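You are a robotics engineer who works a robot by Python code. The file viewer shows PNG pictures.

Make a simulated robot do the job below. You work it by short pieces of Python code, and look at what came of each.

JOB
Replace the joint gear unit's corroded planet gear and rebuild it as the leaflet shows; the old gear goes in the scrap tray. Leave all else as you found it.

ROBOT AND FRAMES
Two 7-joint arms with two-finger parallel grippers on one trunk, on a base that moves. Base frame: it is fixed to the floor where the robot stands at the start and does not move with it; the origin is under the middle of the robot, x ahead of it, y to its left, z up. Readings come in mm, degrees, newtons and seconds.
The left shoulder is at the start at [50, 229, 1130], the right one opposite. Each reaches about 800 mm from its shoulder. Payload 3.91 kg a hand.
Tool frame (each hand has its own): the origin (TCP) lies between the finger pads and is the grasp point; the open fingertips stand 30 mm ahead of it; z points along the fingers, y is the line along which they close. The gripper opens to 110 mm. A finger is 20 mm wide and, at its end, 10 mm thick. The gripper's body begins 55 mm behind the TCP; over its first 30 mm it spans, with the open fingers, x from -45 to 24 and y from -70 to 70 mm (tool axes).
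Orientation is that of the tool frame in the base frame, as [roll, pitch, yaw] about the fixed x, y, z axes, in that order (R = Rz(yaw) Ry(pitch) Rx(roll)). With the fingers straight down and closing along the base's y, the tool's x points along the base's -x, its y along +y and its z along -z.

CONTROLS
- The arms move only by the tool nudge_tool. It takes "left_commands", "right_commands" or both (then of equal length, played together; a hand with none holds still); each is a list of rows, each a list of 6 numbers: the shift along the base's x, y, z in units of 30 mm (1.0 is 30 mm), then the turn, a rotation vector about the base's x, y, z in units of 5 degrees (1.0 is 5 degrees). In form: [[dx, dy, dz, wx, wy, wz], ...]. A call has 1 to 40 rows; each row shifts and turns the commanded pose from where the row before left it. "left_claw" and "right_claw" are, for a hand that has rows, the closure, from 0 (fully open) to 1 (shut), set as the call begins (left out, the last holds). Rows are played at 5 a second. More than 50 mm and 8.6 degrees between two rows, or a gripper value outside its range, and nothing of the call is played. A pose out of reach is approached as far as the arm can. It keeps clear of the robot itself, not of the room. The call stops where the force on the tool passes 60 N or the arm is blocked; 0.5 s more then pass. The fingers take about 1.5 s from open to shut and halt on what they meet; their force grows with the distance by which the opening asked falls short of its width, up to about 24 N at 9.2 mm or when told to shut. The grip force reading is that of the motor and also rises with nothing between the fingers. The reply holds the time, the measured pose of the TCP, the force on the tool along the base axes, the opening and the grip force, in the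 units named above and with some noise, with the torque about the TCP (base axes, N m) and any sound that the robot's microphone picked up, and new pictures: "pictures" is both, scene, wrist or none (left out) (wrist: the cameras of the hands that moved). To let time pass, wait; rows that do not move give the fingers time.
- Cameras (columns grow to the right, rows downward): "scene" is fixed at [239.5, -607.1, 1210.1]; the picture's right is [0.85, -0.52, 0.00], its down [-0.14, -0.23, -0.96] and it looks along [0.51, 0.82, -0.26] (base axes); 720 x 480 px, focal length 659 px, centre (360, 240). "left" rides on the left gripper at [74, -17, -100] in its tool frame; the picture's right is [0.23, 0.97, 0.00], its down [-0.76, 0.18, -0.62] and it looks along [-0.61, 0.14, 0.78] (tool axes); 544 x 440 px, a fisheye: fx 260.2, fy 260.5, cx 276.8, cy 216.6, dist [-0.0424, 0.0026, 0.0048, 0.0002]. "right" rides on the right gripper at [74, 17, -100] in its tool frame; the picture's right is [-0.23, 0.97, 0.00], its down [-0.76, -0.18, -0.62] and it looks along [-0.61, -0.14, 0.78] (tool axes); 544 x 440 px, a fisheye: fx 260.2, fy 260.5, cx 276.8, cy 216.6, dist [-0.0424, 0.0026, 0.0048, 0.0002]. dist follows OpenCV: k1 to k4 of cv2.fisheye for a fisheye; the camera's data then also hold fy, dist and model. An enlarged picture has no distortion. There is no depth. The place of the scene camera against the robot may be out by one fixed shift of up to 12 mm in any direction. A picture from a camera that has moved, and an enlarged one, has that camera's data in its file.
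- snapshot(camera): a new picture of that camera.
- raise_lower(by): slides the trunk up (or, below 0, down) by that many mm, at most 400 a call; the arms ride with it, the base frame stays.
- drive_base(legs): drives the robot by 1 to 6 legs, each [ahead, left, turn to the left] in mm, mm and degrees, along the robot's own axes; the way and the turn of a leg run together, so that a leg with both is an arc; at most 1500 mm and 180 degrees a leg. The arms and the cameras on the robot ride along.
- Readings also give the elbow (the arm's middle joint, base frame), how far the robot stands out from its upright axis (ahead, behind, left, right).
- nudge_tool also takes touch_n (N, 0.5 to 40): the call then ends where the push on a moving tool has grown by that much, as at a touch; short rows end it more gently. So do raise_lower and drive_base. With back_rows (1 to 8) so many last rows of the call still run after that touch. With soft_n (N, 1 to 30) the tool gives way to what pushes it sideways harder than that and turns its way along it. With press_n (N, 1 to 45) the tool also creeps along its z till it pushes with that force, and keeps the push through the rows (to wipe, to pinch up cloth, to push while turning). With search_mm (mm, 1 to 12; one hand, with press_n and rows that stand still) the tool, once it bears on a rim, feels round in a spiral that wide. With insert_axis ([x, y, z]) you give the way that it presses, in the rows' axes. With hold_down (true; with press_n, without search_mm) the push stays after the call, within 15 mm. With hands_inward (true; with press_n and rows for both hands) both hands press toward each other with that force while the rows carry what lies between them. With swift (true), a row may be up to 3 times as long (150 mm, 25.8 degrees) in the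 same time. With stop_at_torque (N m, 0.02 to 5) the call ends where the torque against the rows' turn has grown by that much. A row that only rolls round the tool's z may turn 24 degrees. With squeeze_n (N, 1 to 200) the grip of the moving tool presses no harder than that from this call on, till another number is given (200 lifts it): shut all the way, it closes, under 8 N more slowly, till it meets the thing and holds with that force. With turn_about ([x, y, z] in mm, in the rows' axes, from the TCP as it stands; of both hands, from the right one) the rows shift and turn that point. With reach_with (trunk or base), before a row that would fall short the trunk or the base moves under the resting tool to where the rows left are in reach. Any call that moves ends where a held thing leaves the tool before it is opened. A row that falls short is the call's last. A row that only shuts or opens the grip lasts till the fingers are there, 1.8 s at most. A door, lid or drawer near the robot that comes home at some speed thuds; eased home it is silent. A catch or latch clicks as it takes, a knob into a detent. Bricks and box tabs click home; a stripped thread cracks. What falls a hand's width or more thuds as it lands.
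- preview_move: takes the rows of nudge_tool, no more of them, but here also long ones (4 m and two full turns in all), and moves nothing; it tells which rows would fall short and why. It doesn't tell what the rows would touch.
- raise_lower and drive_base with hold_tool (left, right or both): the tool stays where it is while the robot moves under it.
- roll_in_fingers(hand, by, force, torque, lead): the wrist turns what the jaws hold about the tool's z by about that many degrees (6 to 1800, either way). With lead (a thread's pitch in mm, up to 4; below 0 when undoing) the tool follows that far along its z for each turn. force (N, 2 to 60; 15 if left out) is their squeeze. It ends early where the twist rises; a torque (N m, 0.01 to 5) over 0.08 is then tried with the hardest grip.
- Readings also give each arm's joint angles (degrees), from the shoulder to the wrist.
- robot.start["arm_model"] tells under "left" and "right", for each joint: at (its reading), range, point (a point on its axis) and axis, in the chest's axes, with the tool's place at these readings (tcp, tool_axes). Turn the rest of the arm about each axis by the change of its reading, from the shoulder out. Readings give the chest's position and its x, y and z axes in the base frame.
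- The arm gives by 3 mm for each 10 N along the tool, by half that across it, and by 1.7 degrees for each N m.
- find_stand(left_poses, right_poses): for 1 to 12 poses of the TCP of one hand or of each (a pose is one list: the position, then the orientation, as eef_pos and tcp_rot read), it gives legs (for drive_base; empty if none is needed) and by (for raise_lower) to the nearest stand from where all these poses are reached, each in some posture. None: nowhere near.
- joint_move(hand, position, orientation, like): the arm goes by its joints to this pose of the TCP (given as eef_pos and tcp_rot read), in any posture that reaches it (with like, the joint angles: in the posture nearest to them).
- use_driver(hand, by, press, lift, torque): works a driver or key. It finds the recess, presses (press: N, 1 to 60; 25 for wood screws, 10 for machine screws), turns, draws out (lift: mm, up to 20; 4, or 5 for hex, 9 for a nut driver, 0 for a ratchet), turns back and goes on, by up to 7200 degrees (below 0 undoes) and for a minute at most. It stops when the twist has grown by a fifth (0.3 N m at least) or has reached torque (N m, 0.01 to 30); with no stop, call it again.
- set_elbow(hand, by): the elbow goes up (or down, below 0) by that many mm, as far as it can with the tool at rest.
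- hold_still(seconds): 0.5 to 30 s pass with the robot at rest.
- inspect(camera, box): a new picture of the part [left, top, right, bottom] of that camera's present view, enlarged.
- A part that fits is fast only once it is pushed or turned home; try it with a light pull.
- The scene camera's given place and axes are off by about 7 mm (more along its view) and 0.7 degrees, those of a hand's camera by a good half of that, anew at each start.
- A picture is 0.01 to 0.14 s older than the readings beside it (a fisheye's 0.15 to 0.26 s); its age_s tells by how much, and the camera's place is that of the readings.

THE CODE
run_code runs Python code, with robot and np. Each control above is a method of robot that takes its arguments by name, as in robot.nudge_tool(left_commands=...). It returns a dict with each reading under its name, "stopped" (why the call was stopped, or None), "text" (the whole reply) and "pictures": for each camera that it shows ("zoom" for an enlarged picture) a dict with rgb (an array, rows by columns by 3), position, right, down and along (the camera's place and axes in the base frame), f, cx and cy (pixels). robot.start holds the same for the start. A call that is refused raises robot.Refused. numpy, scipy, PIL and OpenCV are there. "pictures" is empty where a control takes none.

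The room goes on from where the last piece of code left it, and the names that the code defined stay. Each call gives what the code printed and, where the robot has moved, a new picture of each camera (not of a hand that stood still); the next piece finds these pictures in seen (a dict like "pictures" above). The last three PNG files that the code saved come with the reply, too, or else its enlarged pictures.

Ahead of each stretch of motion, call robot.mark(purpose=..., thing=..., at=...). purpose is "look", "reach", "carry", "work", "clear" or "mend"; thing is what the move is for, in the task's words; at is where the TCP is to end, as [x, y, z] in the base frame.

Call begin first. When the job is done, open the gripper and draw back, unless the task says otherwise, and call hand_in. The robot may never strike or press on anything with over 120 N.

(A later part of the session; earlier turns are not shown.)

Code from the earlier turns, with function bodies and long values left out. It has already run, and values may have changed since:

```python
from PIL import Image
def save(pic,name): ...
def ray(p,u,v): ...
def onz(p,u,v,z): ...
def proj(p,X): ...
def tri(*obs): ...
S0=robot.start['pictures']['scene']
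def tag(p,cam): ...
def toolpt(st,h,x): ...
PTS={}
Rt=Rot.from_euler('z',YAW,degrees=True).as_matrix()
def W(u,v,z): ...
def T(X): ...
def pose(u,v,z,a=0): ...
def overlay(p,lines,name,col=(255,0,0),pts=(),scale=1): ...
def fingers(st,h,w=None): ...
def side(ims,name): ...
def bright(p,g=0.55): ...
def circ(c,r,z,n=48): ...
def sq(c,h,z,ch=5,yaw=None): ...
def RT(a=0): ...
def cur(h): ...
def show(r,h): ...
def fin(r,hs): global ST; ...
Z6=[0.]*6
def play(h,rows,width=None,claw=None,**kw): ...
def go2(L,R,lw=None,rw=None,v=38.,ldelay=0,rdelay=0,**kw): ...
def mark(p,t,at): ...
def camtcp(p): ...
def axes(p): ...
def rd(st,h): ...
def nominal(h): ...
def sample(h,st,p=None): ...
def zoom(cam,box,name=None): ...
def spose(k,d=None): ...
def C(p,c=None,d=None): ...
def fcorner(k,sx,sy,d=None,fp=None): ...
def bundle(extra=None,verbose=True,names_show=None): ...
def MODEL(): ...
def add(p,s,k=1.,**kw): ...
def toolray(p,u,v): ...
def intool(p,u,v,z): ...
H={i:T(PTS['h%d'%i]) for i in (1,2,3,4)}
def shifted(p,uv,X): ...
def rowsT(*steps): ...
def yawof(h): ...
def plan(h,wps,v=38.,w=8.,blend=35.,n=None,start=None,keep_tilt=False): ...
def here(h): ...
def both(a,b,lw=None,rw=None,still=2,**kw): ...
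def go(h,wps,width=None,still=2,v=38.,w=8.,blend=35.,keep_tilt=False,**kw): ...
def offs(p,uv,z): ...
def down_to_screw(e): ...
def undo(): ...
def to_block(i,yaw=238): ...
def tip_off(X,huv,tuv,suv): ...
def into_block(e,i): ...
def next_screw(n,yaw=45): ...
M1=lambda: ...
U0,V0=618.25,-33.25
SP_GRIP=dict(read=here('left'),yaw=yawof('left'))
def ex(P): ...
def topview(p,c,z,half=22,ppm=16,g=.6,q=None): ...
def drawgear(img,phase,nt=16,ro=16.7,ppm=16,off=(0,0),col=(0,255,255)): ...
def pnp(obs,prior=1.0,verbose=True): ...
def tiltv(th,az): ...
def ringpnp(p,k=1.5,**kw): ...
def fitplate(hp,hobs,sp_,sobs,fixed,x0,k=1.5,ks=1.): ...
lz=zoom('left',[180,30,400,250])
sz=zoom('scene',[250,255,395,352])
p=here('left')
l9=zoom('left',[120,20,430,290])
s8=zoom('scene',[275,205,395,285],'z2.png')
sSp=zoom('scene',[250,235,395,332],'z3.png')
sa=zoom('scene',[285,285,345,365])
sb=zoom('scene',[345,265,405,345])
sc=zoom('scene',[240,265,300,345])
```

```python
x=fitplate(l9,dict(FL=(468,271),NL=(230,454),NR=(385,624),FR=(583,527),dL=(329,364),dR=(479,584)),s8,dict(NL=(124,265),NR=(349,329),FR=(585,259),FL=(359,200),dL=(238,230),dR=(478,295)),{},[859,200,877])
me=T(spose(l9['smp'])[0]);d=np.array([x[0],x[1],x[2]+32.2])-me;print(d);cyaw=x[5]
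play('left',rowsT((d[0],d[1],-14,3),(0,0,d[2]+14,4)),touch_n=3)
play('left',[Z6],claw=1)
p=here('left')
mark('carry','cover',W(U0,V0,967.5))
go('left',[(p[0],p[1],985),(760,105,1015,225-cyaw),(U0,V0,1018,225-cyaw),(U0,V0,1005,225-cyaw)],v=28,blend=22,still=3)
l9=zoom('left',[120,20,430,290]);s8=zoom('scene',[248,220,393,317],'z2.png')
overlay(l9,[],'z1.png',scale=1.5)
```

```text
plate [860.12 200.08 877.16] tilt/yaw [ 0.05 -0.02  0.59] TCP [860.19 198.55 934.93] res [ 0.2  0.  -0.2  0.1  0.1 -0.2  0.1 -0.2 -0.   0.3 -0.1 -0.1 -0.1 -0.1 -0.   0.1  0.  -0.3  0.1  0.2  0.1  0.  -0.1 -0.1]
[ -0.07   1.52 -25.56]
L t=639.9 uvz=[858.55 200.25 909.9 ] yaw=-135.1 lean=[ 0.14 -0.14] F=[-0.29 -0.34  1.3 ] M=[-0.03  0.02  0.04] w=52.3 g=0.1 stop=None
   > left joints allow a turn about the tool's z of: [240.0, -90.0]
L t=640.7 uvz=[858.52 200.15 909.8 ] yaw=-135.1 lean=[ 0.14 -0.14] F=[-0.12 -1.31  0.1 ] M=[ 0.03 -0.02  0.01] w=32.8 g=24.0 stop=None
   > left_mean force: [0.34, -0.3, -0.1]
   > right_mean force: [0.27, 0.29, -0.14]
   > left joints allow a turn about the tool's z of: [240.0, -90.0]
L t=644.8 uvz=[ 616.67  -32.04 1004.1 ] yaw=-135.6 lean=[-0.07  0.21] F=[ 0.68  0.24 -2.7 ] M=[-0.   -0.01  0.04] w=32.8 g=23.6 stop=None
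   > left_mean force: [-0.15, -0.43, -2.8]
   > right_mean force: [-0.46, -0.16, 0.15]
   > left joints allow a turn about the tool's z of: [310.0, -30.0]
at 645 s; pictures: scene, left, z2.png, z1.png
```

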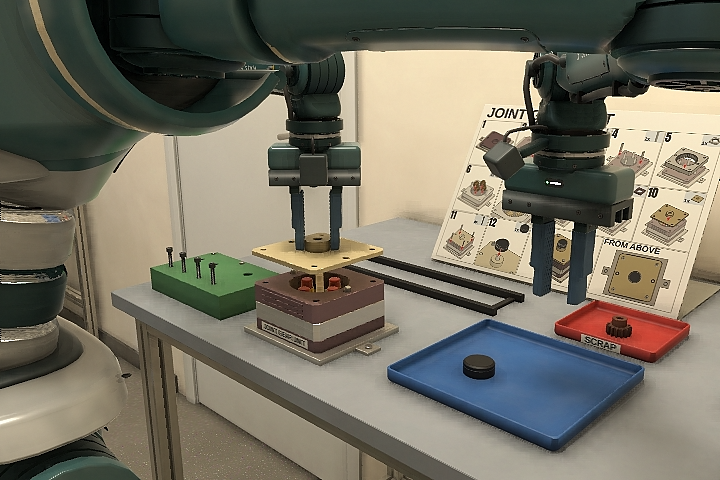

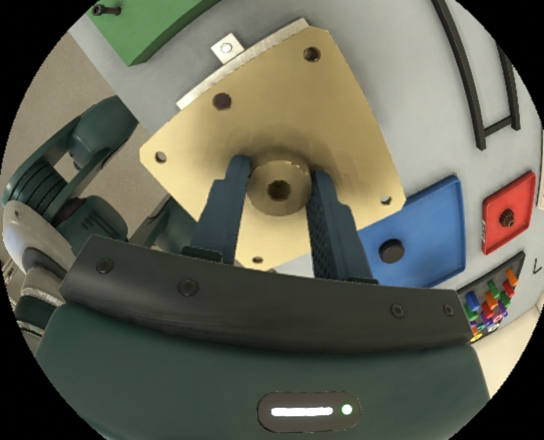

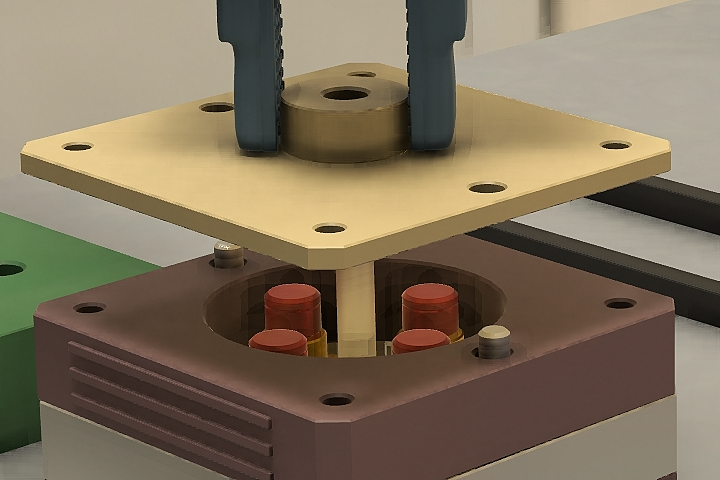

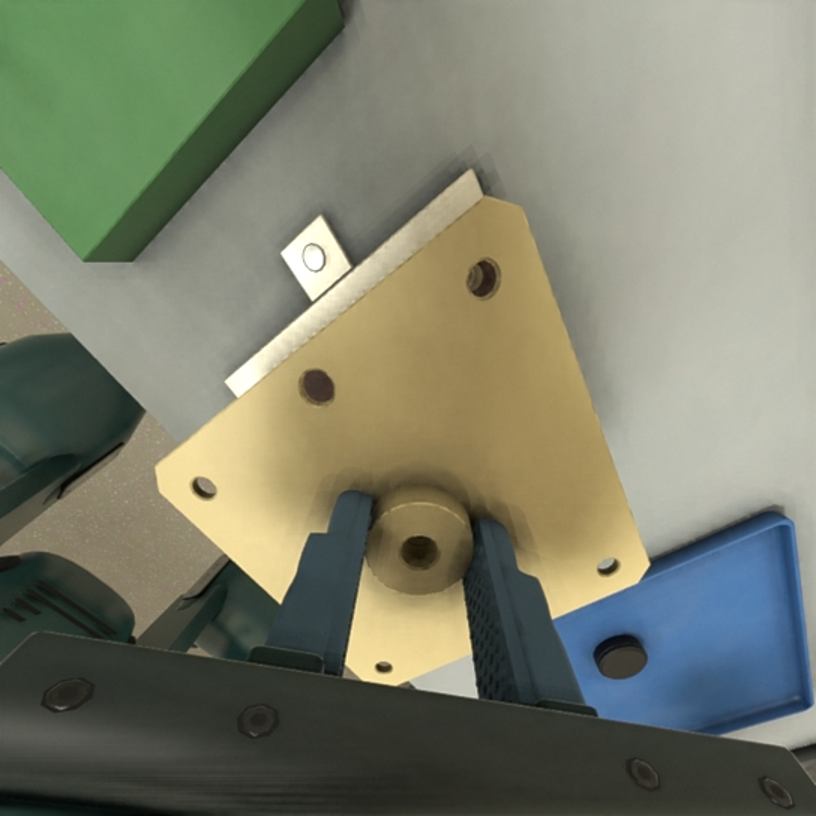

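```python
x=fitplate(l9,dict(FL=(484,278),NL=(204,487),NR=(384,667),FR=(609,566),dL=(317,387)),s8,dict(NL=(78,147),NR=(330,228),FR=(616,145),dL=(217,107),dR=(488,188)),dict(bL=(314,257)),[617,-32,972])
o,dv=ray(C(sSp),343,116);o,dv=T(o),T(dv);print('shaft top',o+dv*(961.2-o[2])/dv[2], 'at v=-33.3',o+dv*(-33.3-o[1])/dv[1])
```

```text
plate [617.73 -31.65 972.77] tilt/yaw [0.5  0.22 0.04] TCP [ 617.47  -32.18 1003.62] res [ 0.1 -0.   0.   0.2  0.  -0.2 -0.1 -0.1  0.2  0.1 -0.2 -0.1 -0.2 -0.1  0.1  0.  -0.  -0.1  0.1  0.2 -0.1 -0.2]
shaft top [617.68 -33.63 961.2 ] at v=-33.3 [617.97 -33.3  961.07]
at 645 s; pictures: none, as the robot has not moved
```

```python
rows=rowsT((.4,-1.3,-3,2),(0,0,-7,5),(0,0,-19,5),(0,0,-14,9))
w=Rt@np.array([-.5,-.2,0])/5/2
for k in (0,1): rows[k]=rows[k][:3]+[float(a) for a in w]
play('left',rows,touch_n=5)
l9=zoom('left',[120,20,430,290]);s8=zoom('scene',[250,235,395,332],'z2.png')
overlay(l9,[],'z1.png',scale=1.5)
```

```text
L t=648.8 uvz=[619.07 -34.8  969.5 ] yaw=-135.6 lean=[-0.   -0.42] F=[ 0.12  0.49 -2.4 ] M=[ 0.05  0.02 -0.01] w=32.8 g=24.3 stop=stopped in row 17 (left hand): the force on the tool changed by as much as was asked; the commanded pose now lies on the row's line, as far along as the tool got
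   > left joints allow a turn about the tool's z of: [310.0, -40.0]
   > stopped in row 17 (left hand): the force on the tool changed by as much as was asked; the commanded pose now lies on the row's line, as far along as the tool got
at 649 s; pictures: scene, left, z2.png, z1.png
```

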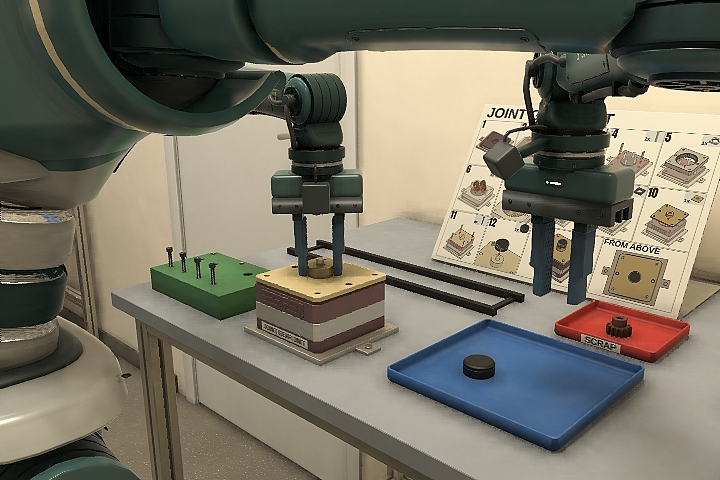

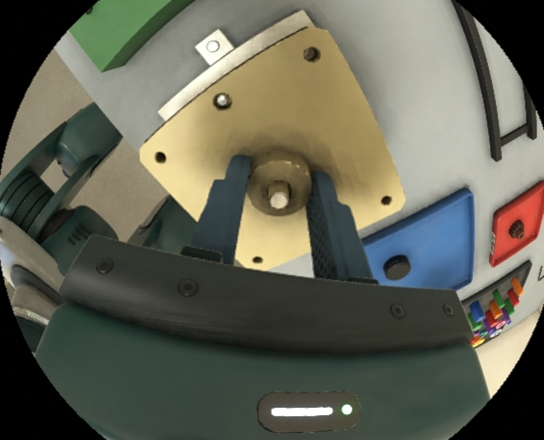

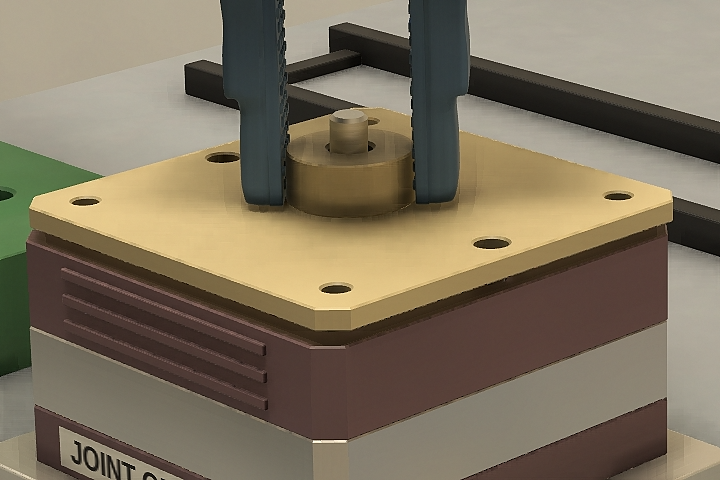

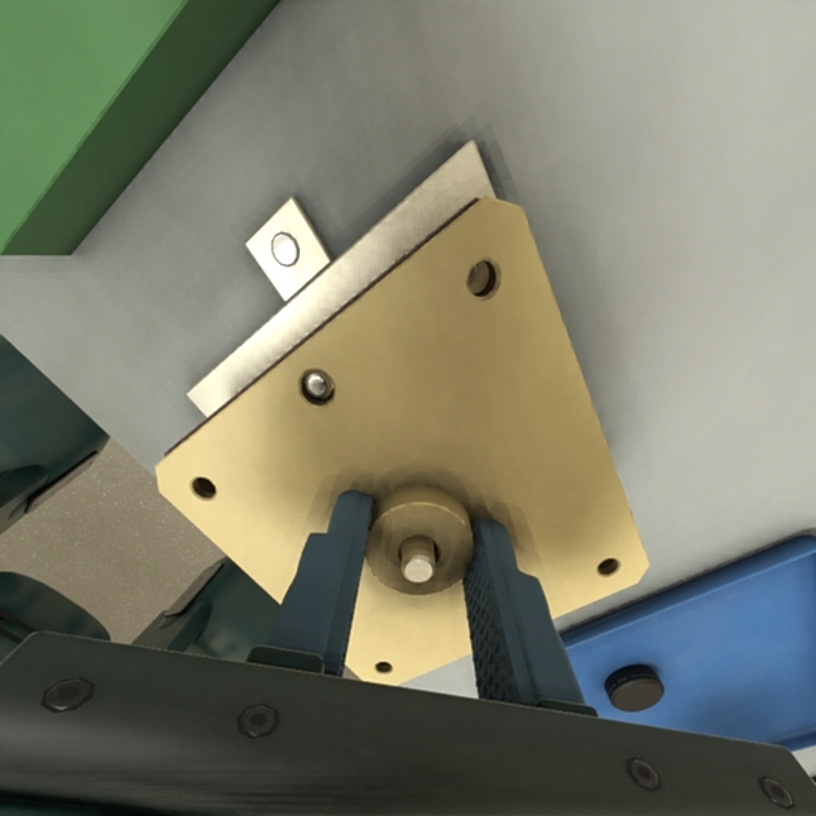

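```python
x=fitplate(l9,dict(FL=(484,278),NL=(204,487),NR=(384,667),FR=(609,566),dL=(317,387)),s8,dict(NL=(86,201),NR=(336,289),FR=(619,195),dL=(223,157),dR=(492,243)),dict(bL=(286,248)),[618,-34,939])
```

```text
plate [619.24 -34.41 938.69] tilt/yaw [-0.11  0.14 -0.01] TCP [618.94 -34.62 969.38] res [ 0.2 -0.1 -0.1  0.2  0.  -0.2 -0.   0.   0.1  0.1 -0.4  0.  -0.2  0.1  0.1 -0.1 -0.2  0.   0.1  0.1 -0.1 -0.1]
at 649 s; pictures: none, as the robot has not moved
```

```python
play('left',rowsT((-.7,.9,0,1),(0,0,-7,6)),touch_n=7)
l9=zoom('left',[120,20,430,290]);s8=zoom('scene',[250,235,395,332],'z2.png')
overlay(l9,[],'z1.png',scale=1.5)
```

```text
L t=650.9 uvz=[619.73 -35.07 967.5 ] yaw=-135.6 lean=[ 0.14 -0.57] F=[-0.73  0.39 -2.2 ] M=[-0.   -0.01 -0.02] w=32.8 g=23.4 stop=stopped in row 7 (left hand): the force on the tool changed by as much as was asked; the commanded pose now lies on the row's line, as far along as the tool got
   > left joints allow a turn about the tool's z of: [310.0, -40.0]
   > stopped in row 7 (left hand): the force on the tool changed by as much as was asked; the commanded pose now lies on the row's line, as far along as the tool got
at 651 s; pictures: scene, left, z2.png, z1.png
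```

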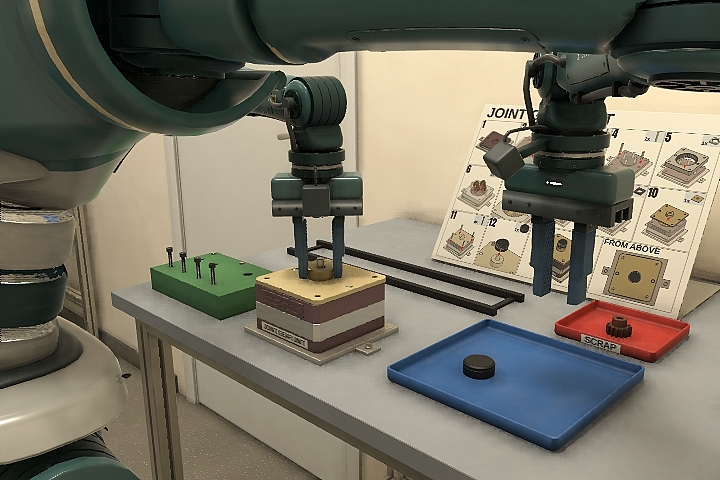

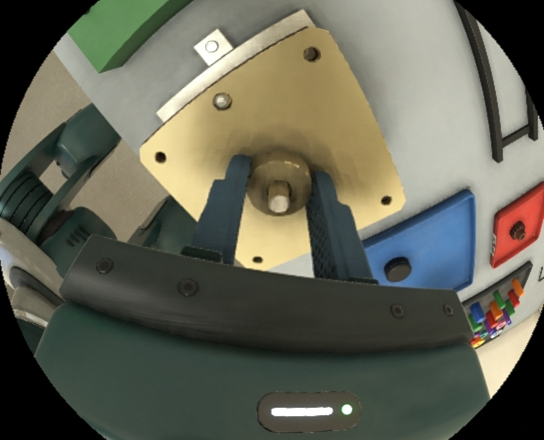

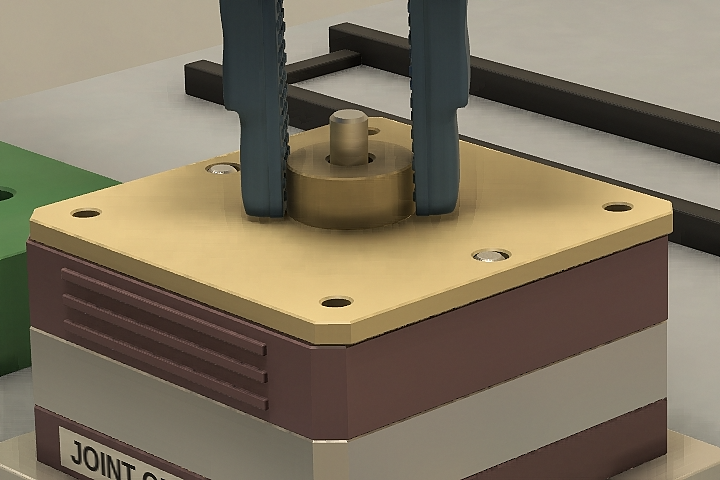

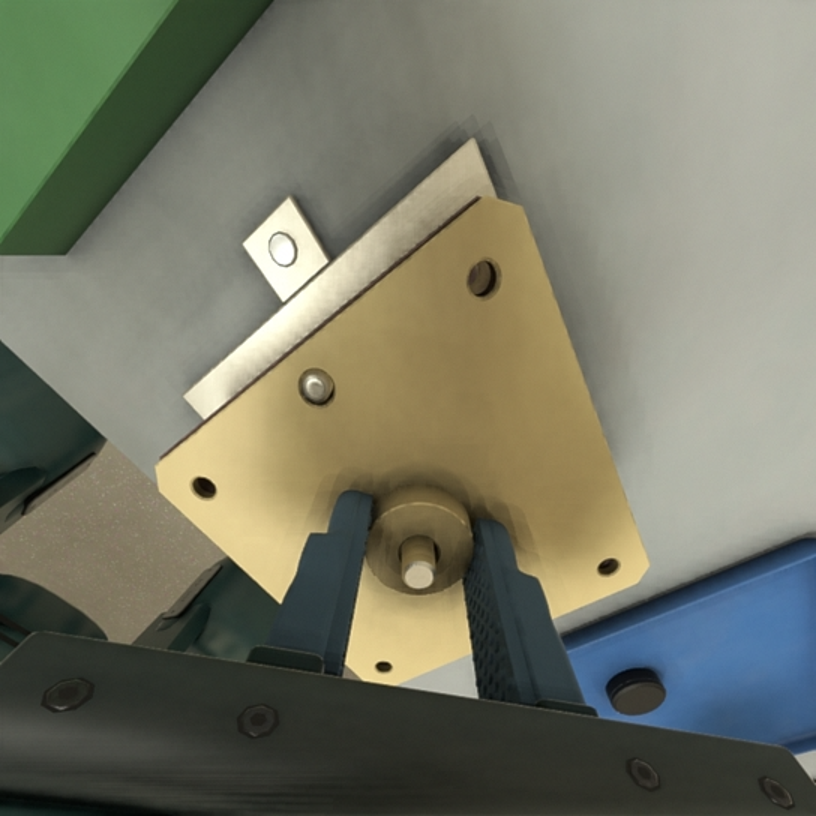

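```python
play('left',rowsT((-.9,1.1,-.3,2))+[Z6]*2)
l9=zoom('left',[120,20,430,290]);s8=zoom('scene',[250,235,395,332],'z2.png')
overlay(l9,[],'z1.png',scale=1.5)
```

```text
L t=651.8 uvz=[618.   -34.53 967.8 ] yaw=-135.6 lean=[ 0.14 -0.57] F=[ 0.19  0.78 -2.6 ] M=[ 0.02 -0.01  0.01] w=32.8 g=24.0 stop=None
   > left_mean force: [-0.51, 0.9, -2.65]
   > right_mean force: [-0.31, -0.13, -0.18]
   > left joints allow a turn about the tool's z of: [310.0, -40.0]
at 652 s; pictures: scene, z2.png, z1.png
```

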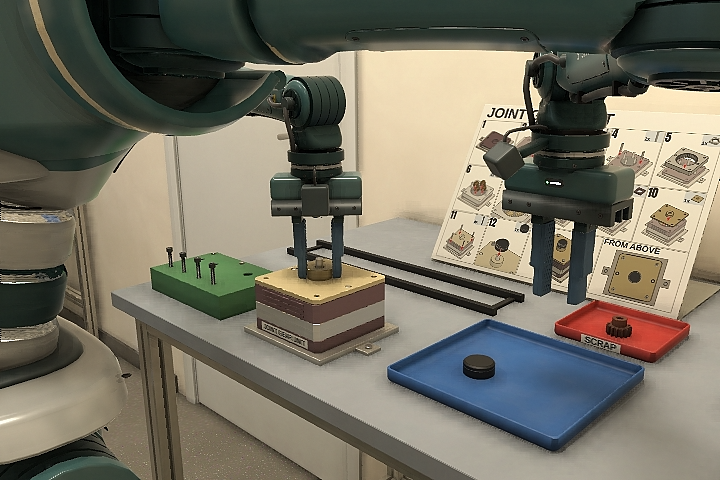

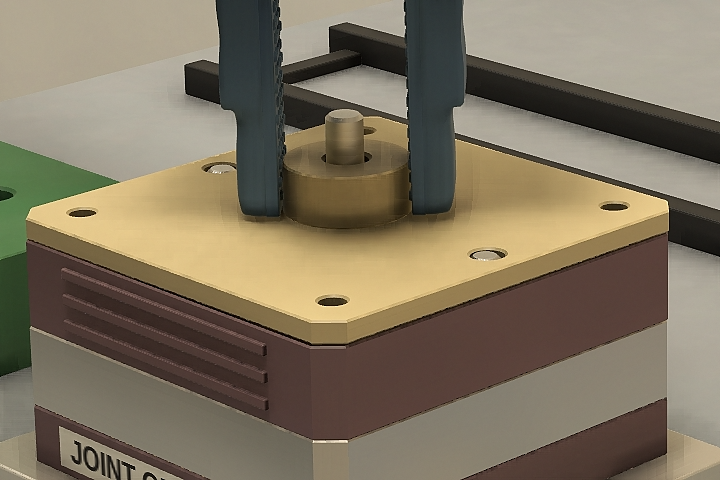

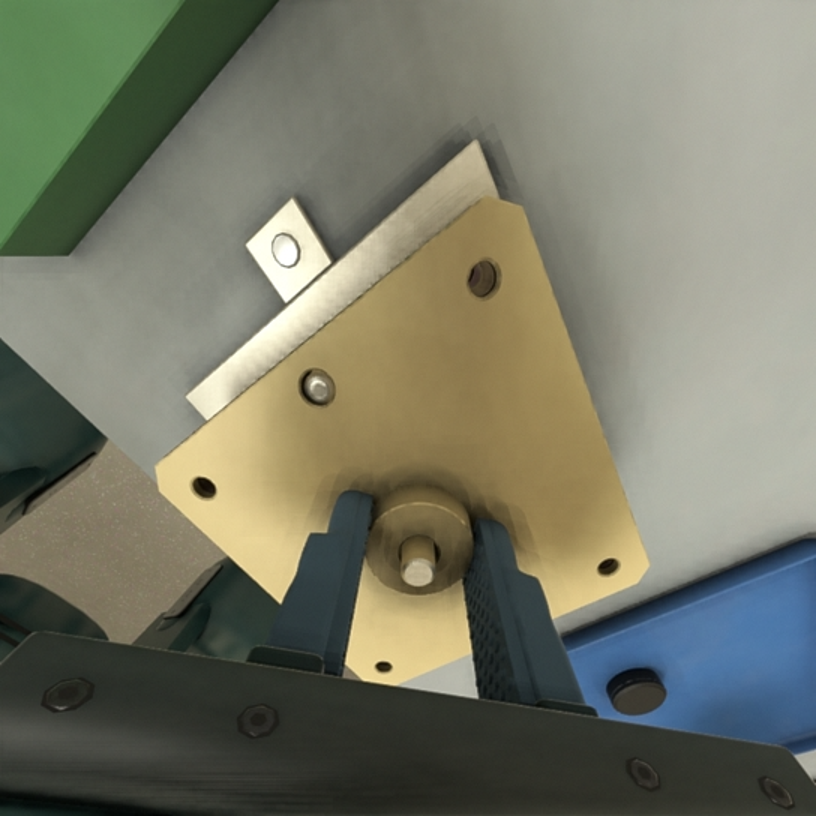

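```python
def to_parked(i,what,yaw=228,wid=None,z0=1008):
    p=here('left');h=H[i];a=yawof('left')
    mark('reach','screw',W(h[0],h[1],951.5))
    go('left',[(p[0],p[1],z0,a+np.sign(yaw-a)*min(15,abs(yaw-a))),(h[0],h[1],z0,yaw-np.sign(yaw-a)*min(15,abs(yaw-a))),(h[0],h[1],968,yaw)],blend=20,v=30,still=3,width=wid)
    c=proj(C(S0),PTS['h%d'%i]+[0,0,35])[0]
    return zoom('scene',[c[0]-60,c[1]-40,c[0]+60,c[1]+40],'z1.png'),zoom('left',[240,125,320,205],'z2.png')
p=here('left')
mark('clear','cover',W(p[0],p[1],1008))
play('left',[Z6],width=48)
s6,l6=to_parked(1,'cover')
sCov=zoom('scene',[250,235,395,332],'z3.png')
```

```text
L t=652.4 uvz=[617.95 -34.73 967.4 ] yaw=-135.6 lean=[ 0.14 -0.57] F=[-0.07 -0.29 -1.1 ] M=[-0.02  0.01 -0.01] w=47.7 g=0.0 stop=None
   > left_mean force: [0.02, 0.26, -0.91]
   > right_mean force: [-0.2, 0.04, -0.06]
   > left joints allow a turn about the tool's z of: [310.0, -40.0]
L t=655.3 uvz=[573.36 147.27 966.6 ] yaw=-132.5 lean=[-0.06 -0.22] F=[-0.19 -0.36  0.  ] M=[ 0.01 -0.    0.  ] w=47.7 g=0.0 stop=None
   > left_mean force: [-0.32, 0.02, -0.38]
   > right_mean force: [-0.02, -0.07, -0.24]
   > left joints allow a turn about the tool's z of: [310.0, -40.0]
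at 655 s; pictures: scene, left, z1.png, z2.png, z3.png
```

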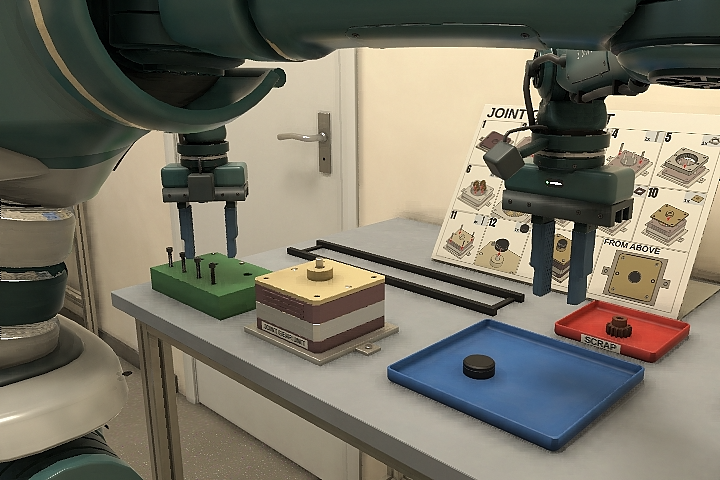

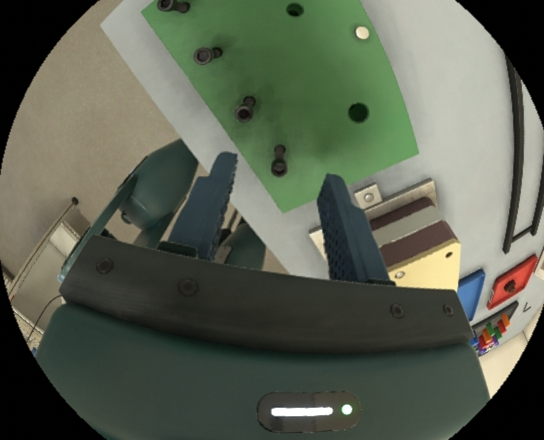

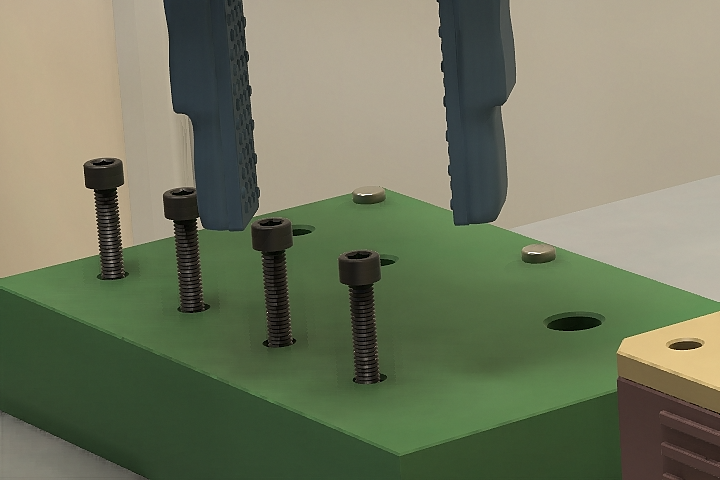

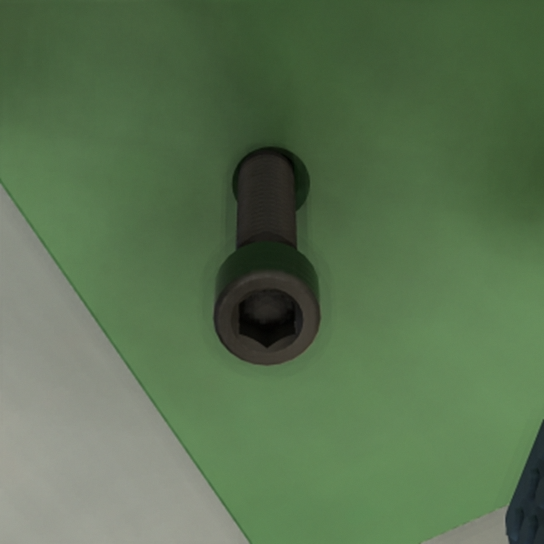

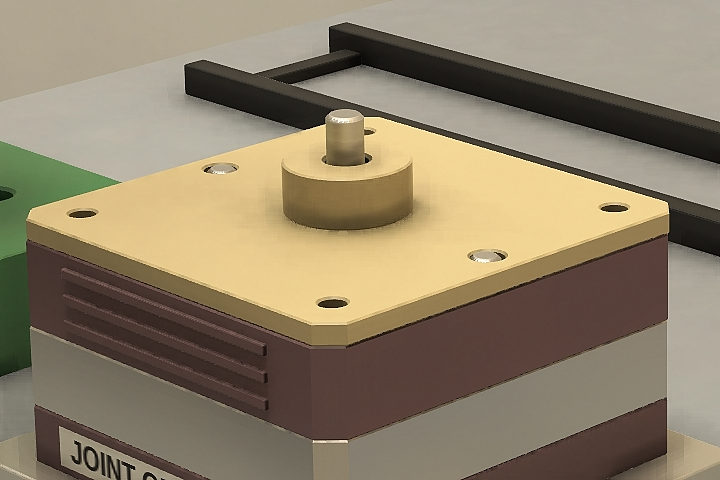

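```python
def grip_parked(i,hole,head,shead):
    q,sh=shifted(l6,hole,PTS['h%d'%i]);X,res=tri((q,*head),(C(s6),*shead));me=T(spose(l6['smp'])[0]+sh)
    d=T(X)+[0,0,25.0]-me;print('head',T(X),res,'me',me,'move',d)
    play('left',rowsT((d[0],d[1],-5,2),(0,0,d[2]+5,3))+[Z6],width=20)
    c=proj(C(S0),PTS['h%d'%i]+[0,0,35])[0]
    return zoom('scene',[c[0]-60,c[1]-40,c[0]+60,c[1]+40],'z1.png'),zoom('left',[230,130,330,230],'z2.png')
s6,l6=grip_parked(1,(271,184),(267,318),(359,255))
```

```text
head [573.3  147.72 926.56] [0.1, 0.1] me [573.07 147.48 965.67] move [  0.23   0.23 -14.11]
L t=656.7 uvz=[575.59 149.18 952.5 ] yaw=-131.9 lean=[ 0.08 -0.21] F=[-0.12  0.75  0.5 ] M=[-0.02  0.03  0.01] w=19.8 g=0.1 stop=None
   > left joints allow a turn about the tool's z of: [310.0, -40.0]
at 657 s; pictures: scene, left, z1.png, z2.png
```

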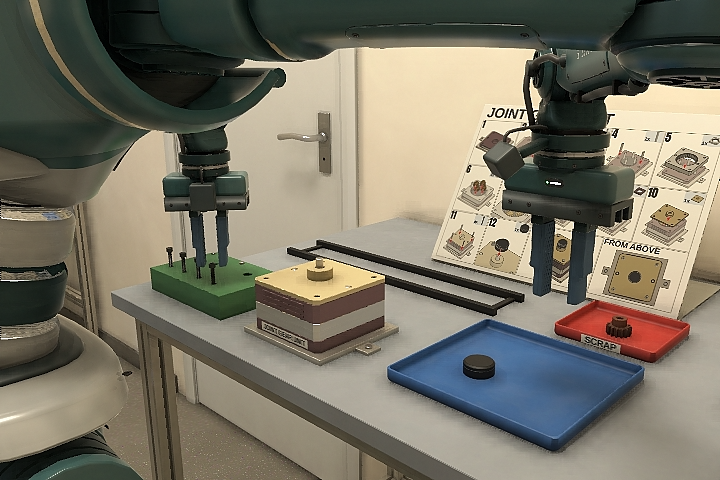

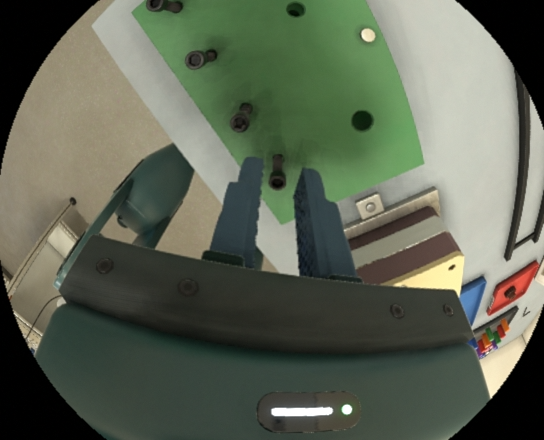

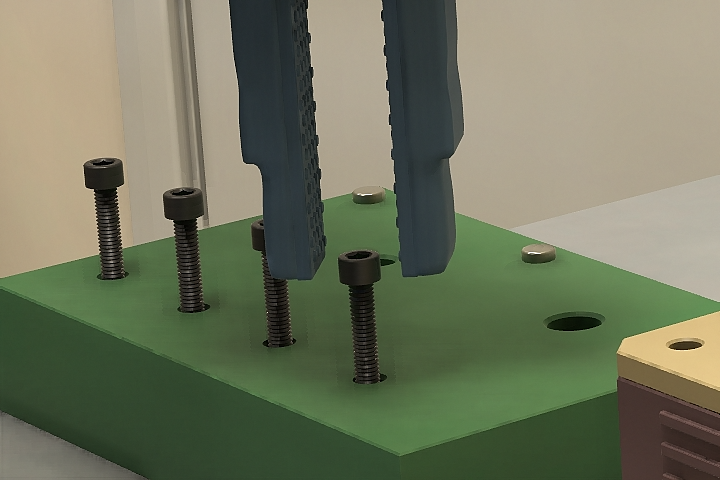

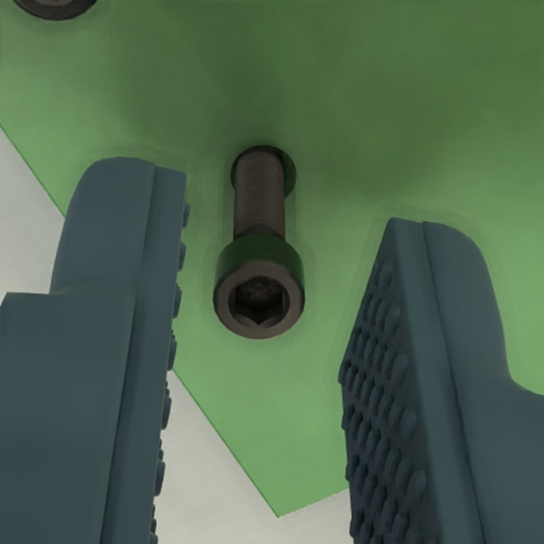

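```python
def shut_on(uv,dz):
    e=intool(l6,*uv,25.5);d=T(cur('left')[1].apply([e[0],e[1],0]))*.6
    play('left',rowsT((d[0],d[1],dz,1))+[Z6]*4,claw=1)
HOLE={n:np.array([*T(PTS['s'+n])[:2],935.4]) for n in ('NL','NR','FL','FR')};print(HOLE)
def to_unit(n,yaw=228):
    p=here('left');h=HOLE[n]
    mark('carry','screw',W(h[0],h[1],971))
    go('left',[(p[0],p[1],1040),(h[0],h[1],1058,yaw),(h[0],h[1],1029,yaw)],v=26,blend=22,still=3)
    c=proj(C(S0),W(*h)+[0,0,35])[0]
    s=zoom('scene',[c[0]-66,c[1]-44,c[0]+66,c[1]+44],'z1.png');l=zoom('left',[240,115,320,195]);save(bright(l,.8),'z2.png');return s,l
shut_on((259,299),-1.1)
s6,l6=to_unit('NL')
```

```text
{'NL': array([569.35,  15.66, 935.4 ]), 'NR': array([569.39, -82.06, 935.4 ]), 'FL': array([667.42,  15.84, 935.4 ]), 'FR': array([667.11, -81.95, 935.4 ])}
L t=657.8 uvz=[573.7  149.45 952.4 ] yaw=-131.9 lean=[ 0.08 -0.21] F=[-0.58 -0.27  2.9 ] M=[0.02 0.   0.  ] w=8.9 g=23.8 stop=None
   > left_mean force: [0.02, -0.04, 1.96]
   > right_mean force: [0.11, -0.21, -0.05]
   > left joints allow a turn about the tool's z of: [310.0, -40.0]
L t=660.9 uvz=[ 568.28   14.45 1027.4 ] yaw=-132.2 lean=[-0.01  0.14] F=[-0.12 -0.07  0.3 ] M=[-0.02 -0.    0.  ] w=8.9 g=24.5 stop=None
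   > left_mean force: [-0.11, -0.08, -0.03]
   > right_mean force: [0.22, -0.07, -0.11]
   > left joints allow a turn about the tool's z of: [320.0, -20.0]
at 661 s; pictures: scene, left, z1.png, z2.png
```

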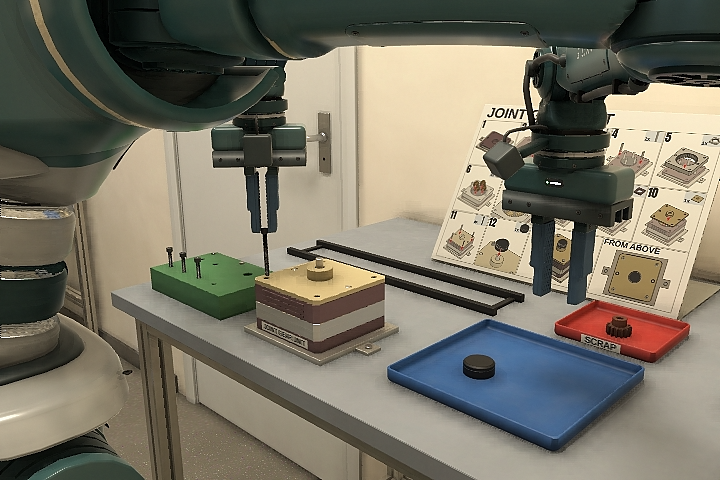

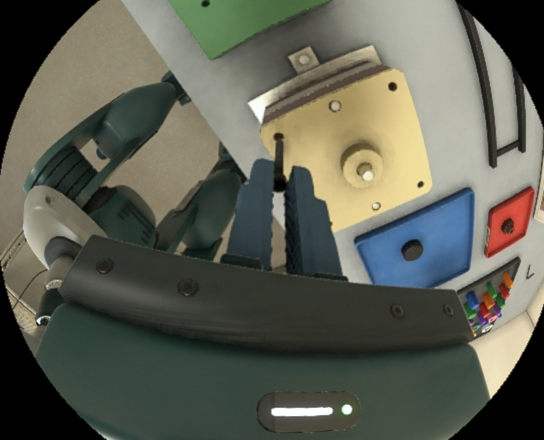

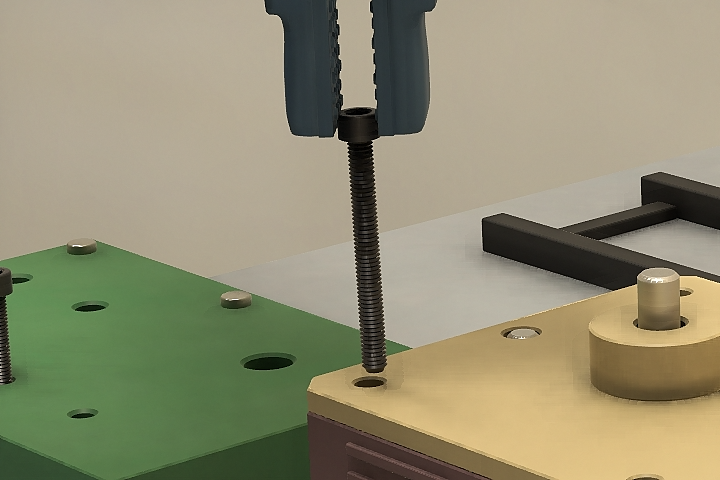

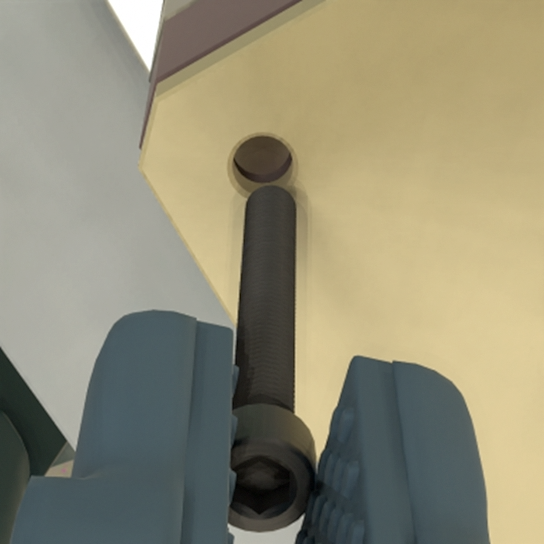

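```python
def screw_pose(n,hole,shole,tip,stip,head,shead):
    X=onz(C(s6),*shole,935.4);print('hole by scene',T(X),'model',HOLE[n])
    Xm=W(*HOLE[n]);qs=C(s6);o,d=ray(qs,*shole);X=o+d*((Xm-o)@d)
    q,sh=shifted(l6,hole,X)
    t,r1_=tri((q,*tip),(qs,*stip));h,r2_=tri((q,*head),(qs,*shead))
    et,eh=T(X-t),T(X-h);print('shift',T(sh),'tip to hole',et,r1_,'head to hole',eh,r2_,'len',np.linalg.norm(h-t),'TCP-head',T(spose(l6['smp'])[0]+sh-h))
    return et,eh
et,eh=screw_pose('NL',(262,164),(369,382),(271,207),(374.5,370),(265,485),(358.5,112))
```

```text
hole by scene [569.79  15.55 935.4 ] model [569.35  15.66 935.4 ]
shift [ 0.62 -0.3  -0.01] tip to hole [ 0.87  3.64 -4.03] [0.05, 0.05] head to hole [  1.36   3.03 -66.56] [0.04, 0.04] len 62.54182408548736 TCP-head [ 1.19  1.5  25.38]
at 661 s; pictures: none, as the robot has not moved
```

```python
def feed(et,eh,touch=5):
    m=eh-et
    play('left',rowsT((et[0],et[1],min(0,et[2]+2.5),2),(0,0,0,1),(0,0,-10,6),(m[0]*.7,m[1]*.7,-40,9),(0,0,-10,6)),touch_n=touch)
def look_screw(n):
    c=proj(C(S0),W(*HOLE[n])+[0,0,20])[0]
    s=zoom('scene',[c[0]-60,c[1]-40,c[0]+60,c[1]+40],'z1.png');l=zoom('left',[230,130,330,230]);save(bright(l,.8),'z2.png');return s,l
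feed(et,eh)
s6,l6=look_screw('NL')
```

```text
L t=666.4 uvz=[569.97  16.3  972.3 ] yaw=-132.2 lean=[-0.07  0.07] F=[0.14 0.99 0.7 ] M=[-0.07 -0.02 -0.01] w=8.9 g=24.2 stop=stopped in row 24 (left hand): the force on the tool changed by as much as was asked; the commanded pose now lies on the row's line, as far along as the tool got
   > left joints allow a turn about the tool's z of: [320.0, -30.0]
   > stopped in row 24 (left hand): the force on the tool changed by as much as was asked; the commanded pose now lies on the row's line, as far along as the tool got
at 666 s; pictures: scene, left, z1.png, z2.png
```

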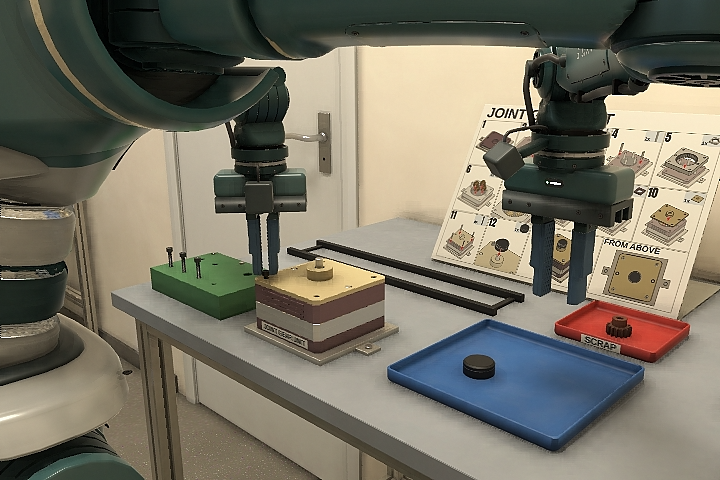

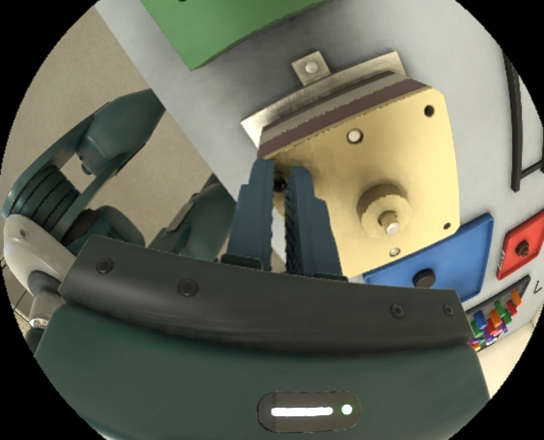

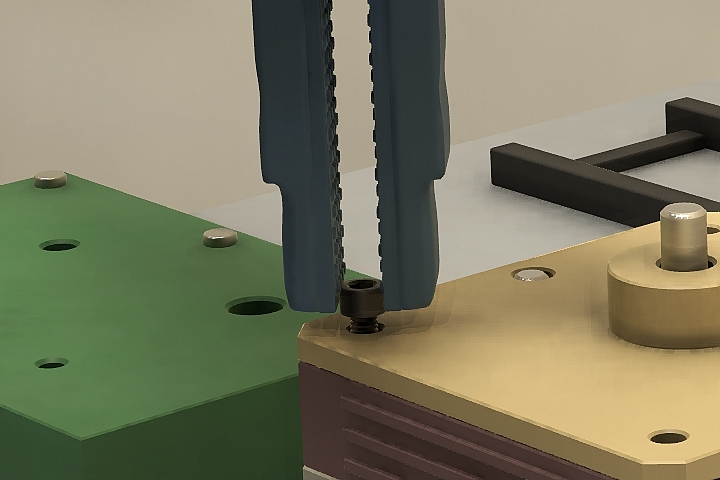

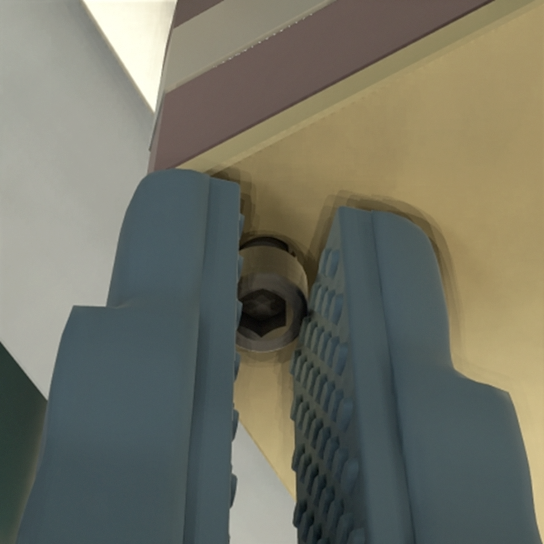

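```python
p=here('left')
mark('clear','screw',W(p[0],p[1],1000))
play('left',[Z6],width=20)
s6,l6=to_parked(2,'screw',z0=1000)
```

```text
L t=666.9 uvz=[571.09  19.52 971.1 ] yaw=-132.2 lean=[-0.07  0.07] F=[0.63 0.46 0.1 ] M=[0.   0.01 0.03] w=20.1 g=0.1 stop=None
   > left_mean force: [-0.19, -0.33, -0.05]
   > right_mean force: [0.38, 0.09, -0.12]
   > left joints allow a turn about the tool's z of: [320.0, -30.0]
L t=669.6 uvz=[573.21 185.95 967.7 ] yaw=-132.2 lean=[-0.07  0.07] F=[-1.21  0.1  -0.4 ] M=[0.   0.02 0.01] w=20.1 g=0.0 stop=None
   > left_mean force: [0.0, -0.23, -0.11]
   > right_mean force: [0.63, -0.34, 0.02]
   > left joints allow a turn about the tool's z of: [300.0, -40.0]
at 670 s; pictures: scene, left, z1.png, z2.png
```

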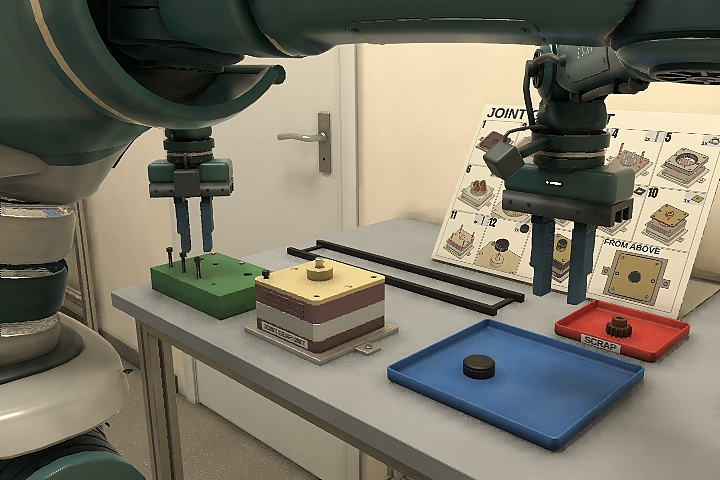

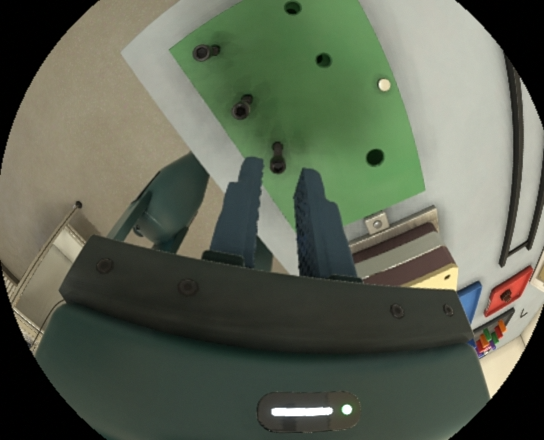

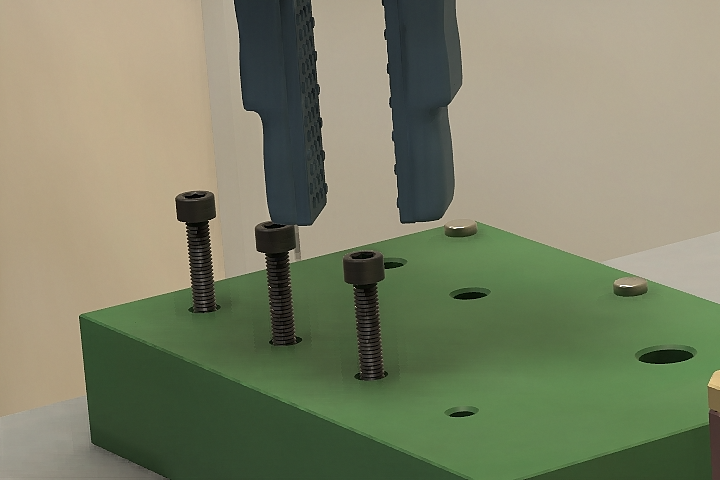

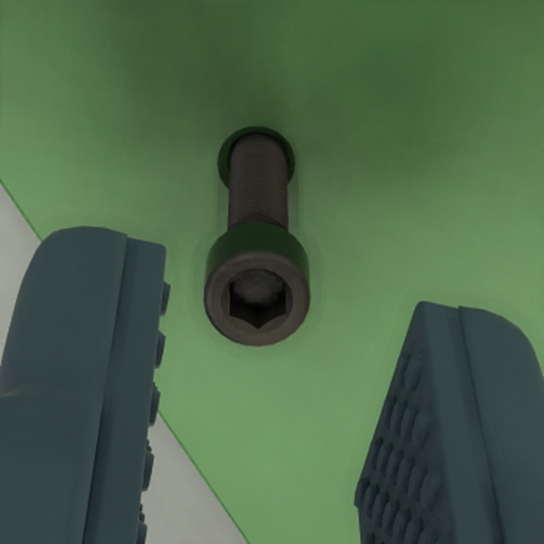

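```python
s6,l6=grip_parked(2,(256,162),(257,298),(363,257))
```

```text
head [573.51 186.72 926.2 ] [0.1, 0.1] me [573.66 185.07 967.35] move [ -0.15   1.65 -16.15]
L t=671.0 uvz=[572.9  186.34 951.2 ] yaw=-132.2 lean=[-0.07  0.07] F=[-0.29 -0.34 -0.5 ] M=[ 0.    0.   -0.03] w=20.1 g=0.1 stop=None
   > left joints allow a turn about the tool's z of: [310.0, -50.0]
at 671 s; pictures: scene, left, z1.png, z2.png
```

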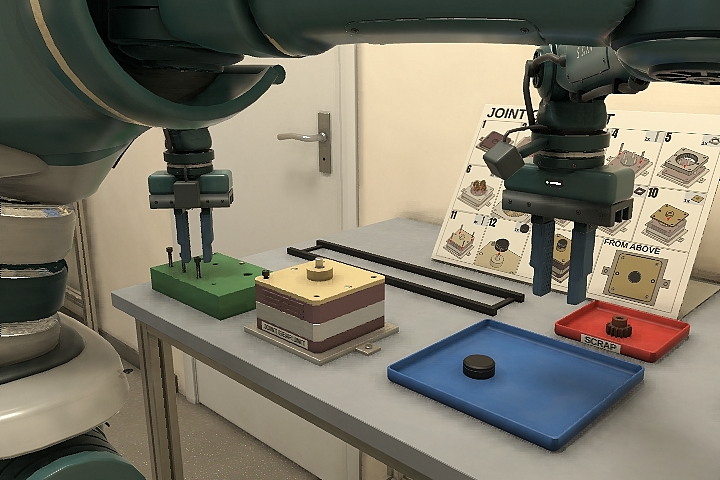

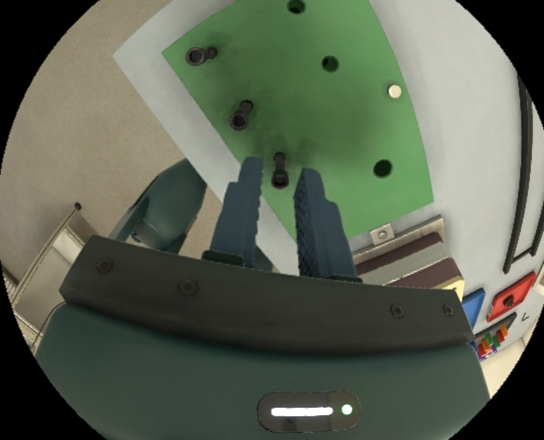

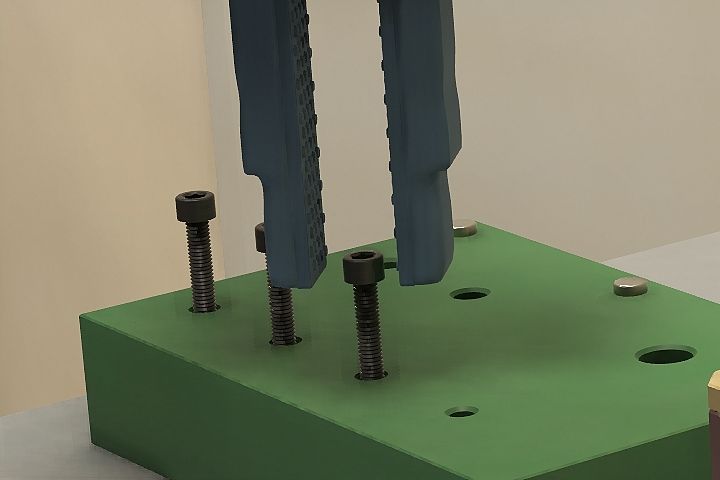

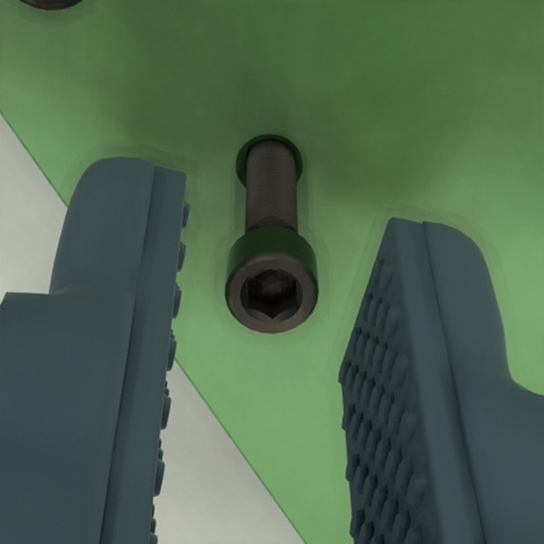

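```python
play('left',[Z6],claw=1)
s6,l6=to_unit('FR')
```

```text
L t=671.8 uvz=[572.82 186.46 951.3 ] yaw=-132.2 lean=[-0.07  0.07] F=[-0.24 -0.15  0.4 ] M=[-0.   -0.01  0.01] w=8.9 g=24.4 stop=None
   > left_mean force: [-0.04, -0.15, 0.14]
   > right_mean force: [-0.17, 0.3, 0.19]
   > left joints allow a turn about the tool's z of: [310.0, -50.0]
L t=675.9 uvz=[ 666.66  -80.37 1031.2 ] yaw=-131.8 lean=[ 0.07 -0.07] F=[ 0.44 -0.73 -0.5 ] M=[ 0.    0.   -0.01] w=8.9 g=23.9 stop=None
   > left_mean force: [-0.04, 0.33, -0.33]
   > right_mean force: [-0.22, -0.2, -0.05]
   > left joints allow a turn about the tool's z of: [300.0, -40.0]
at 676 s; pictures: scene, left, z1.png, z2.png
```

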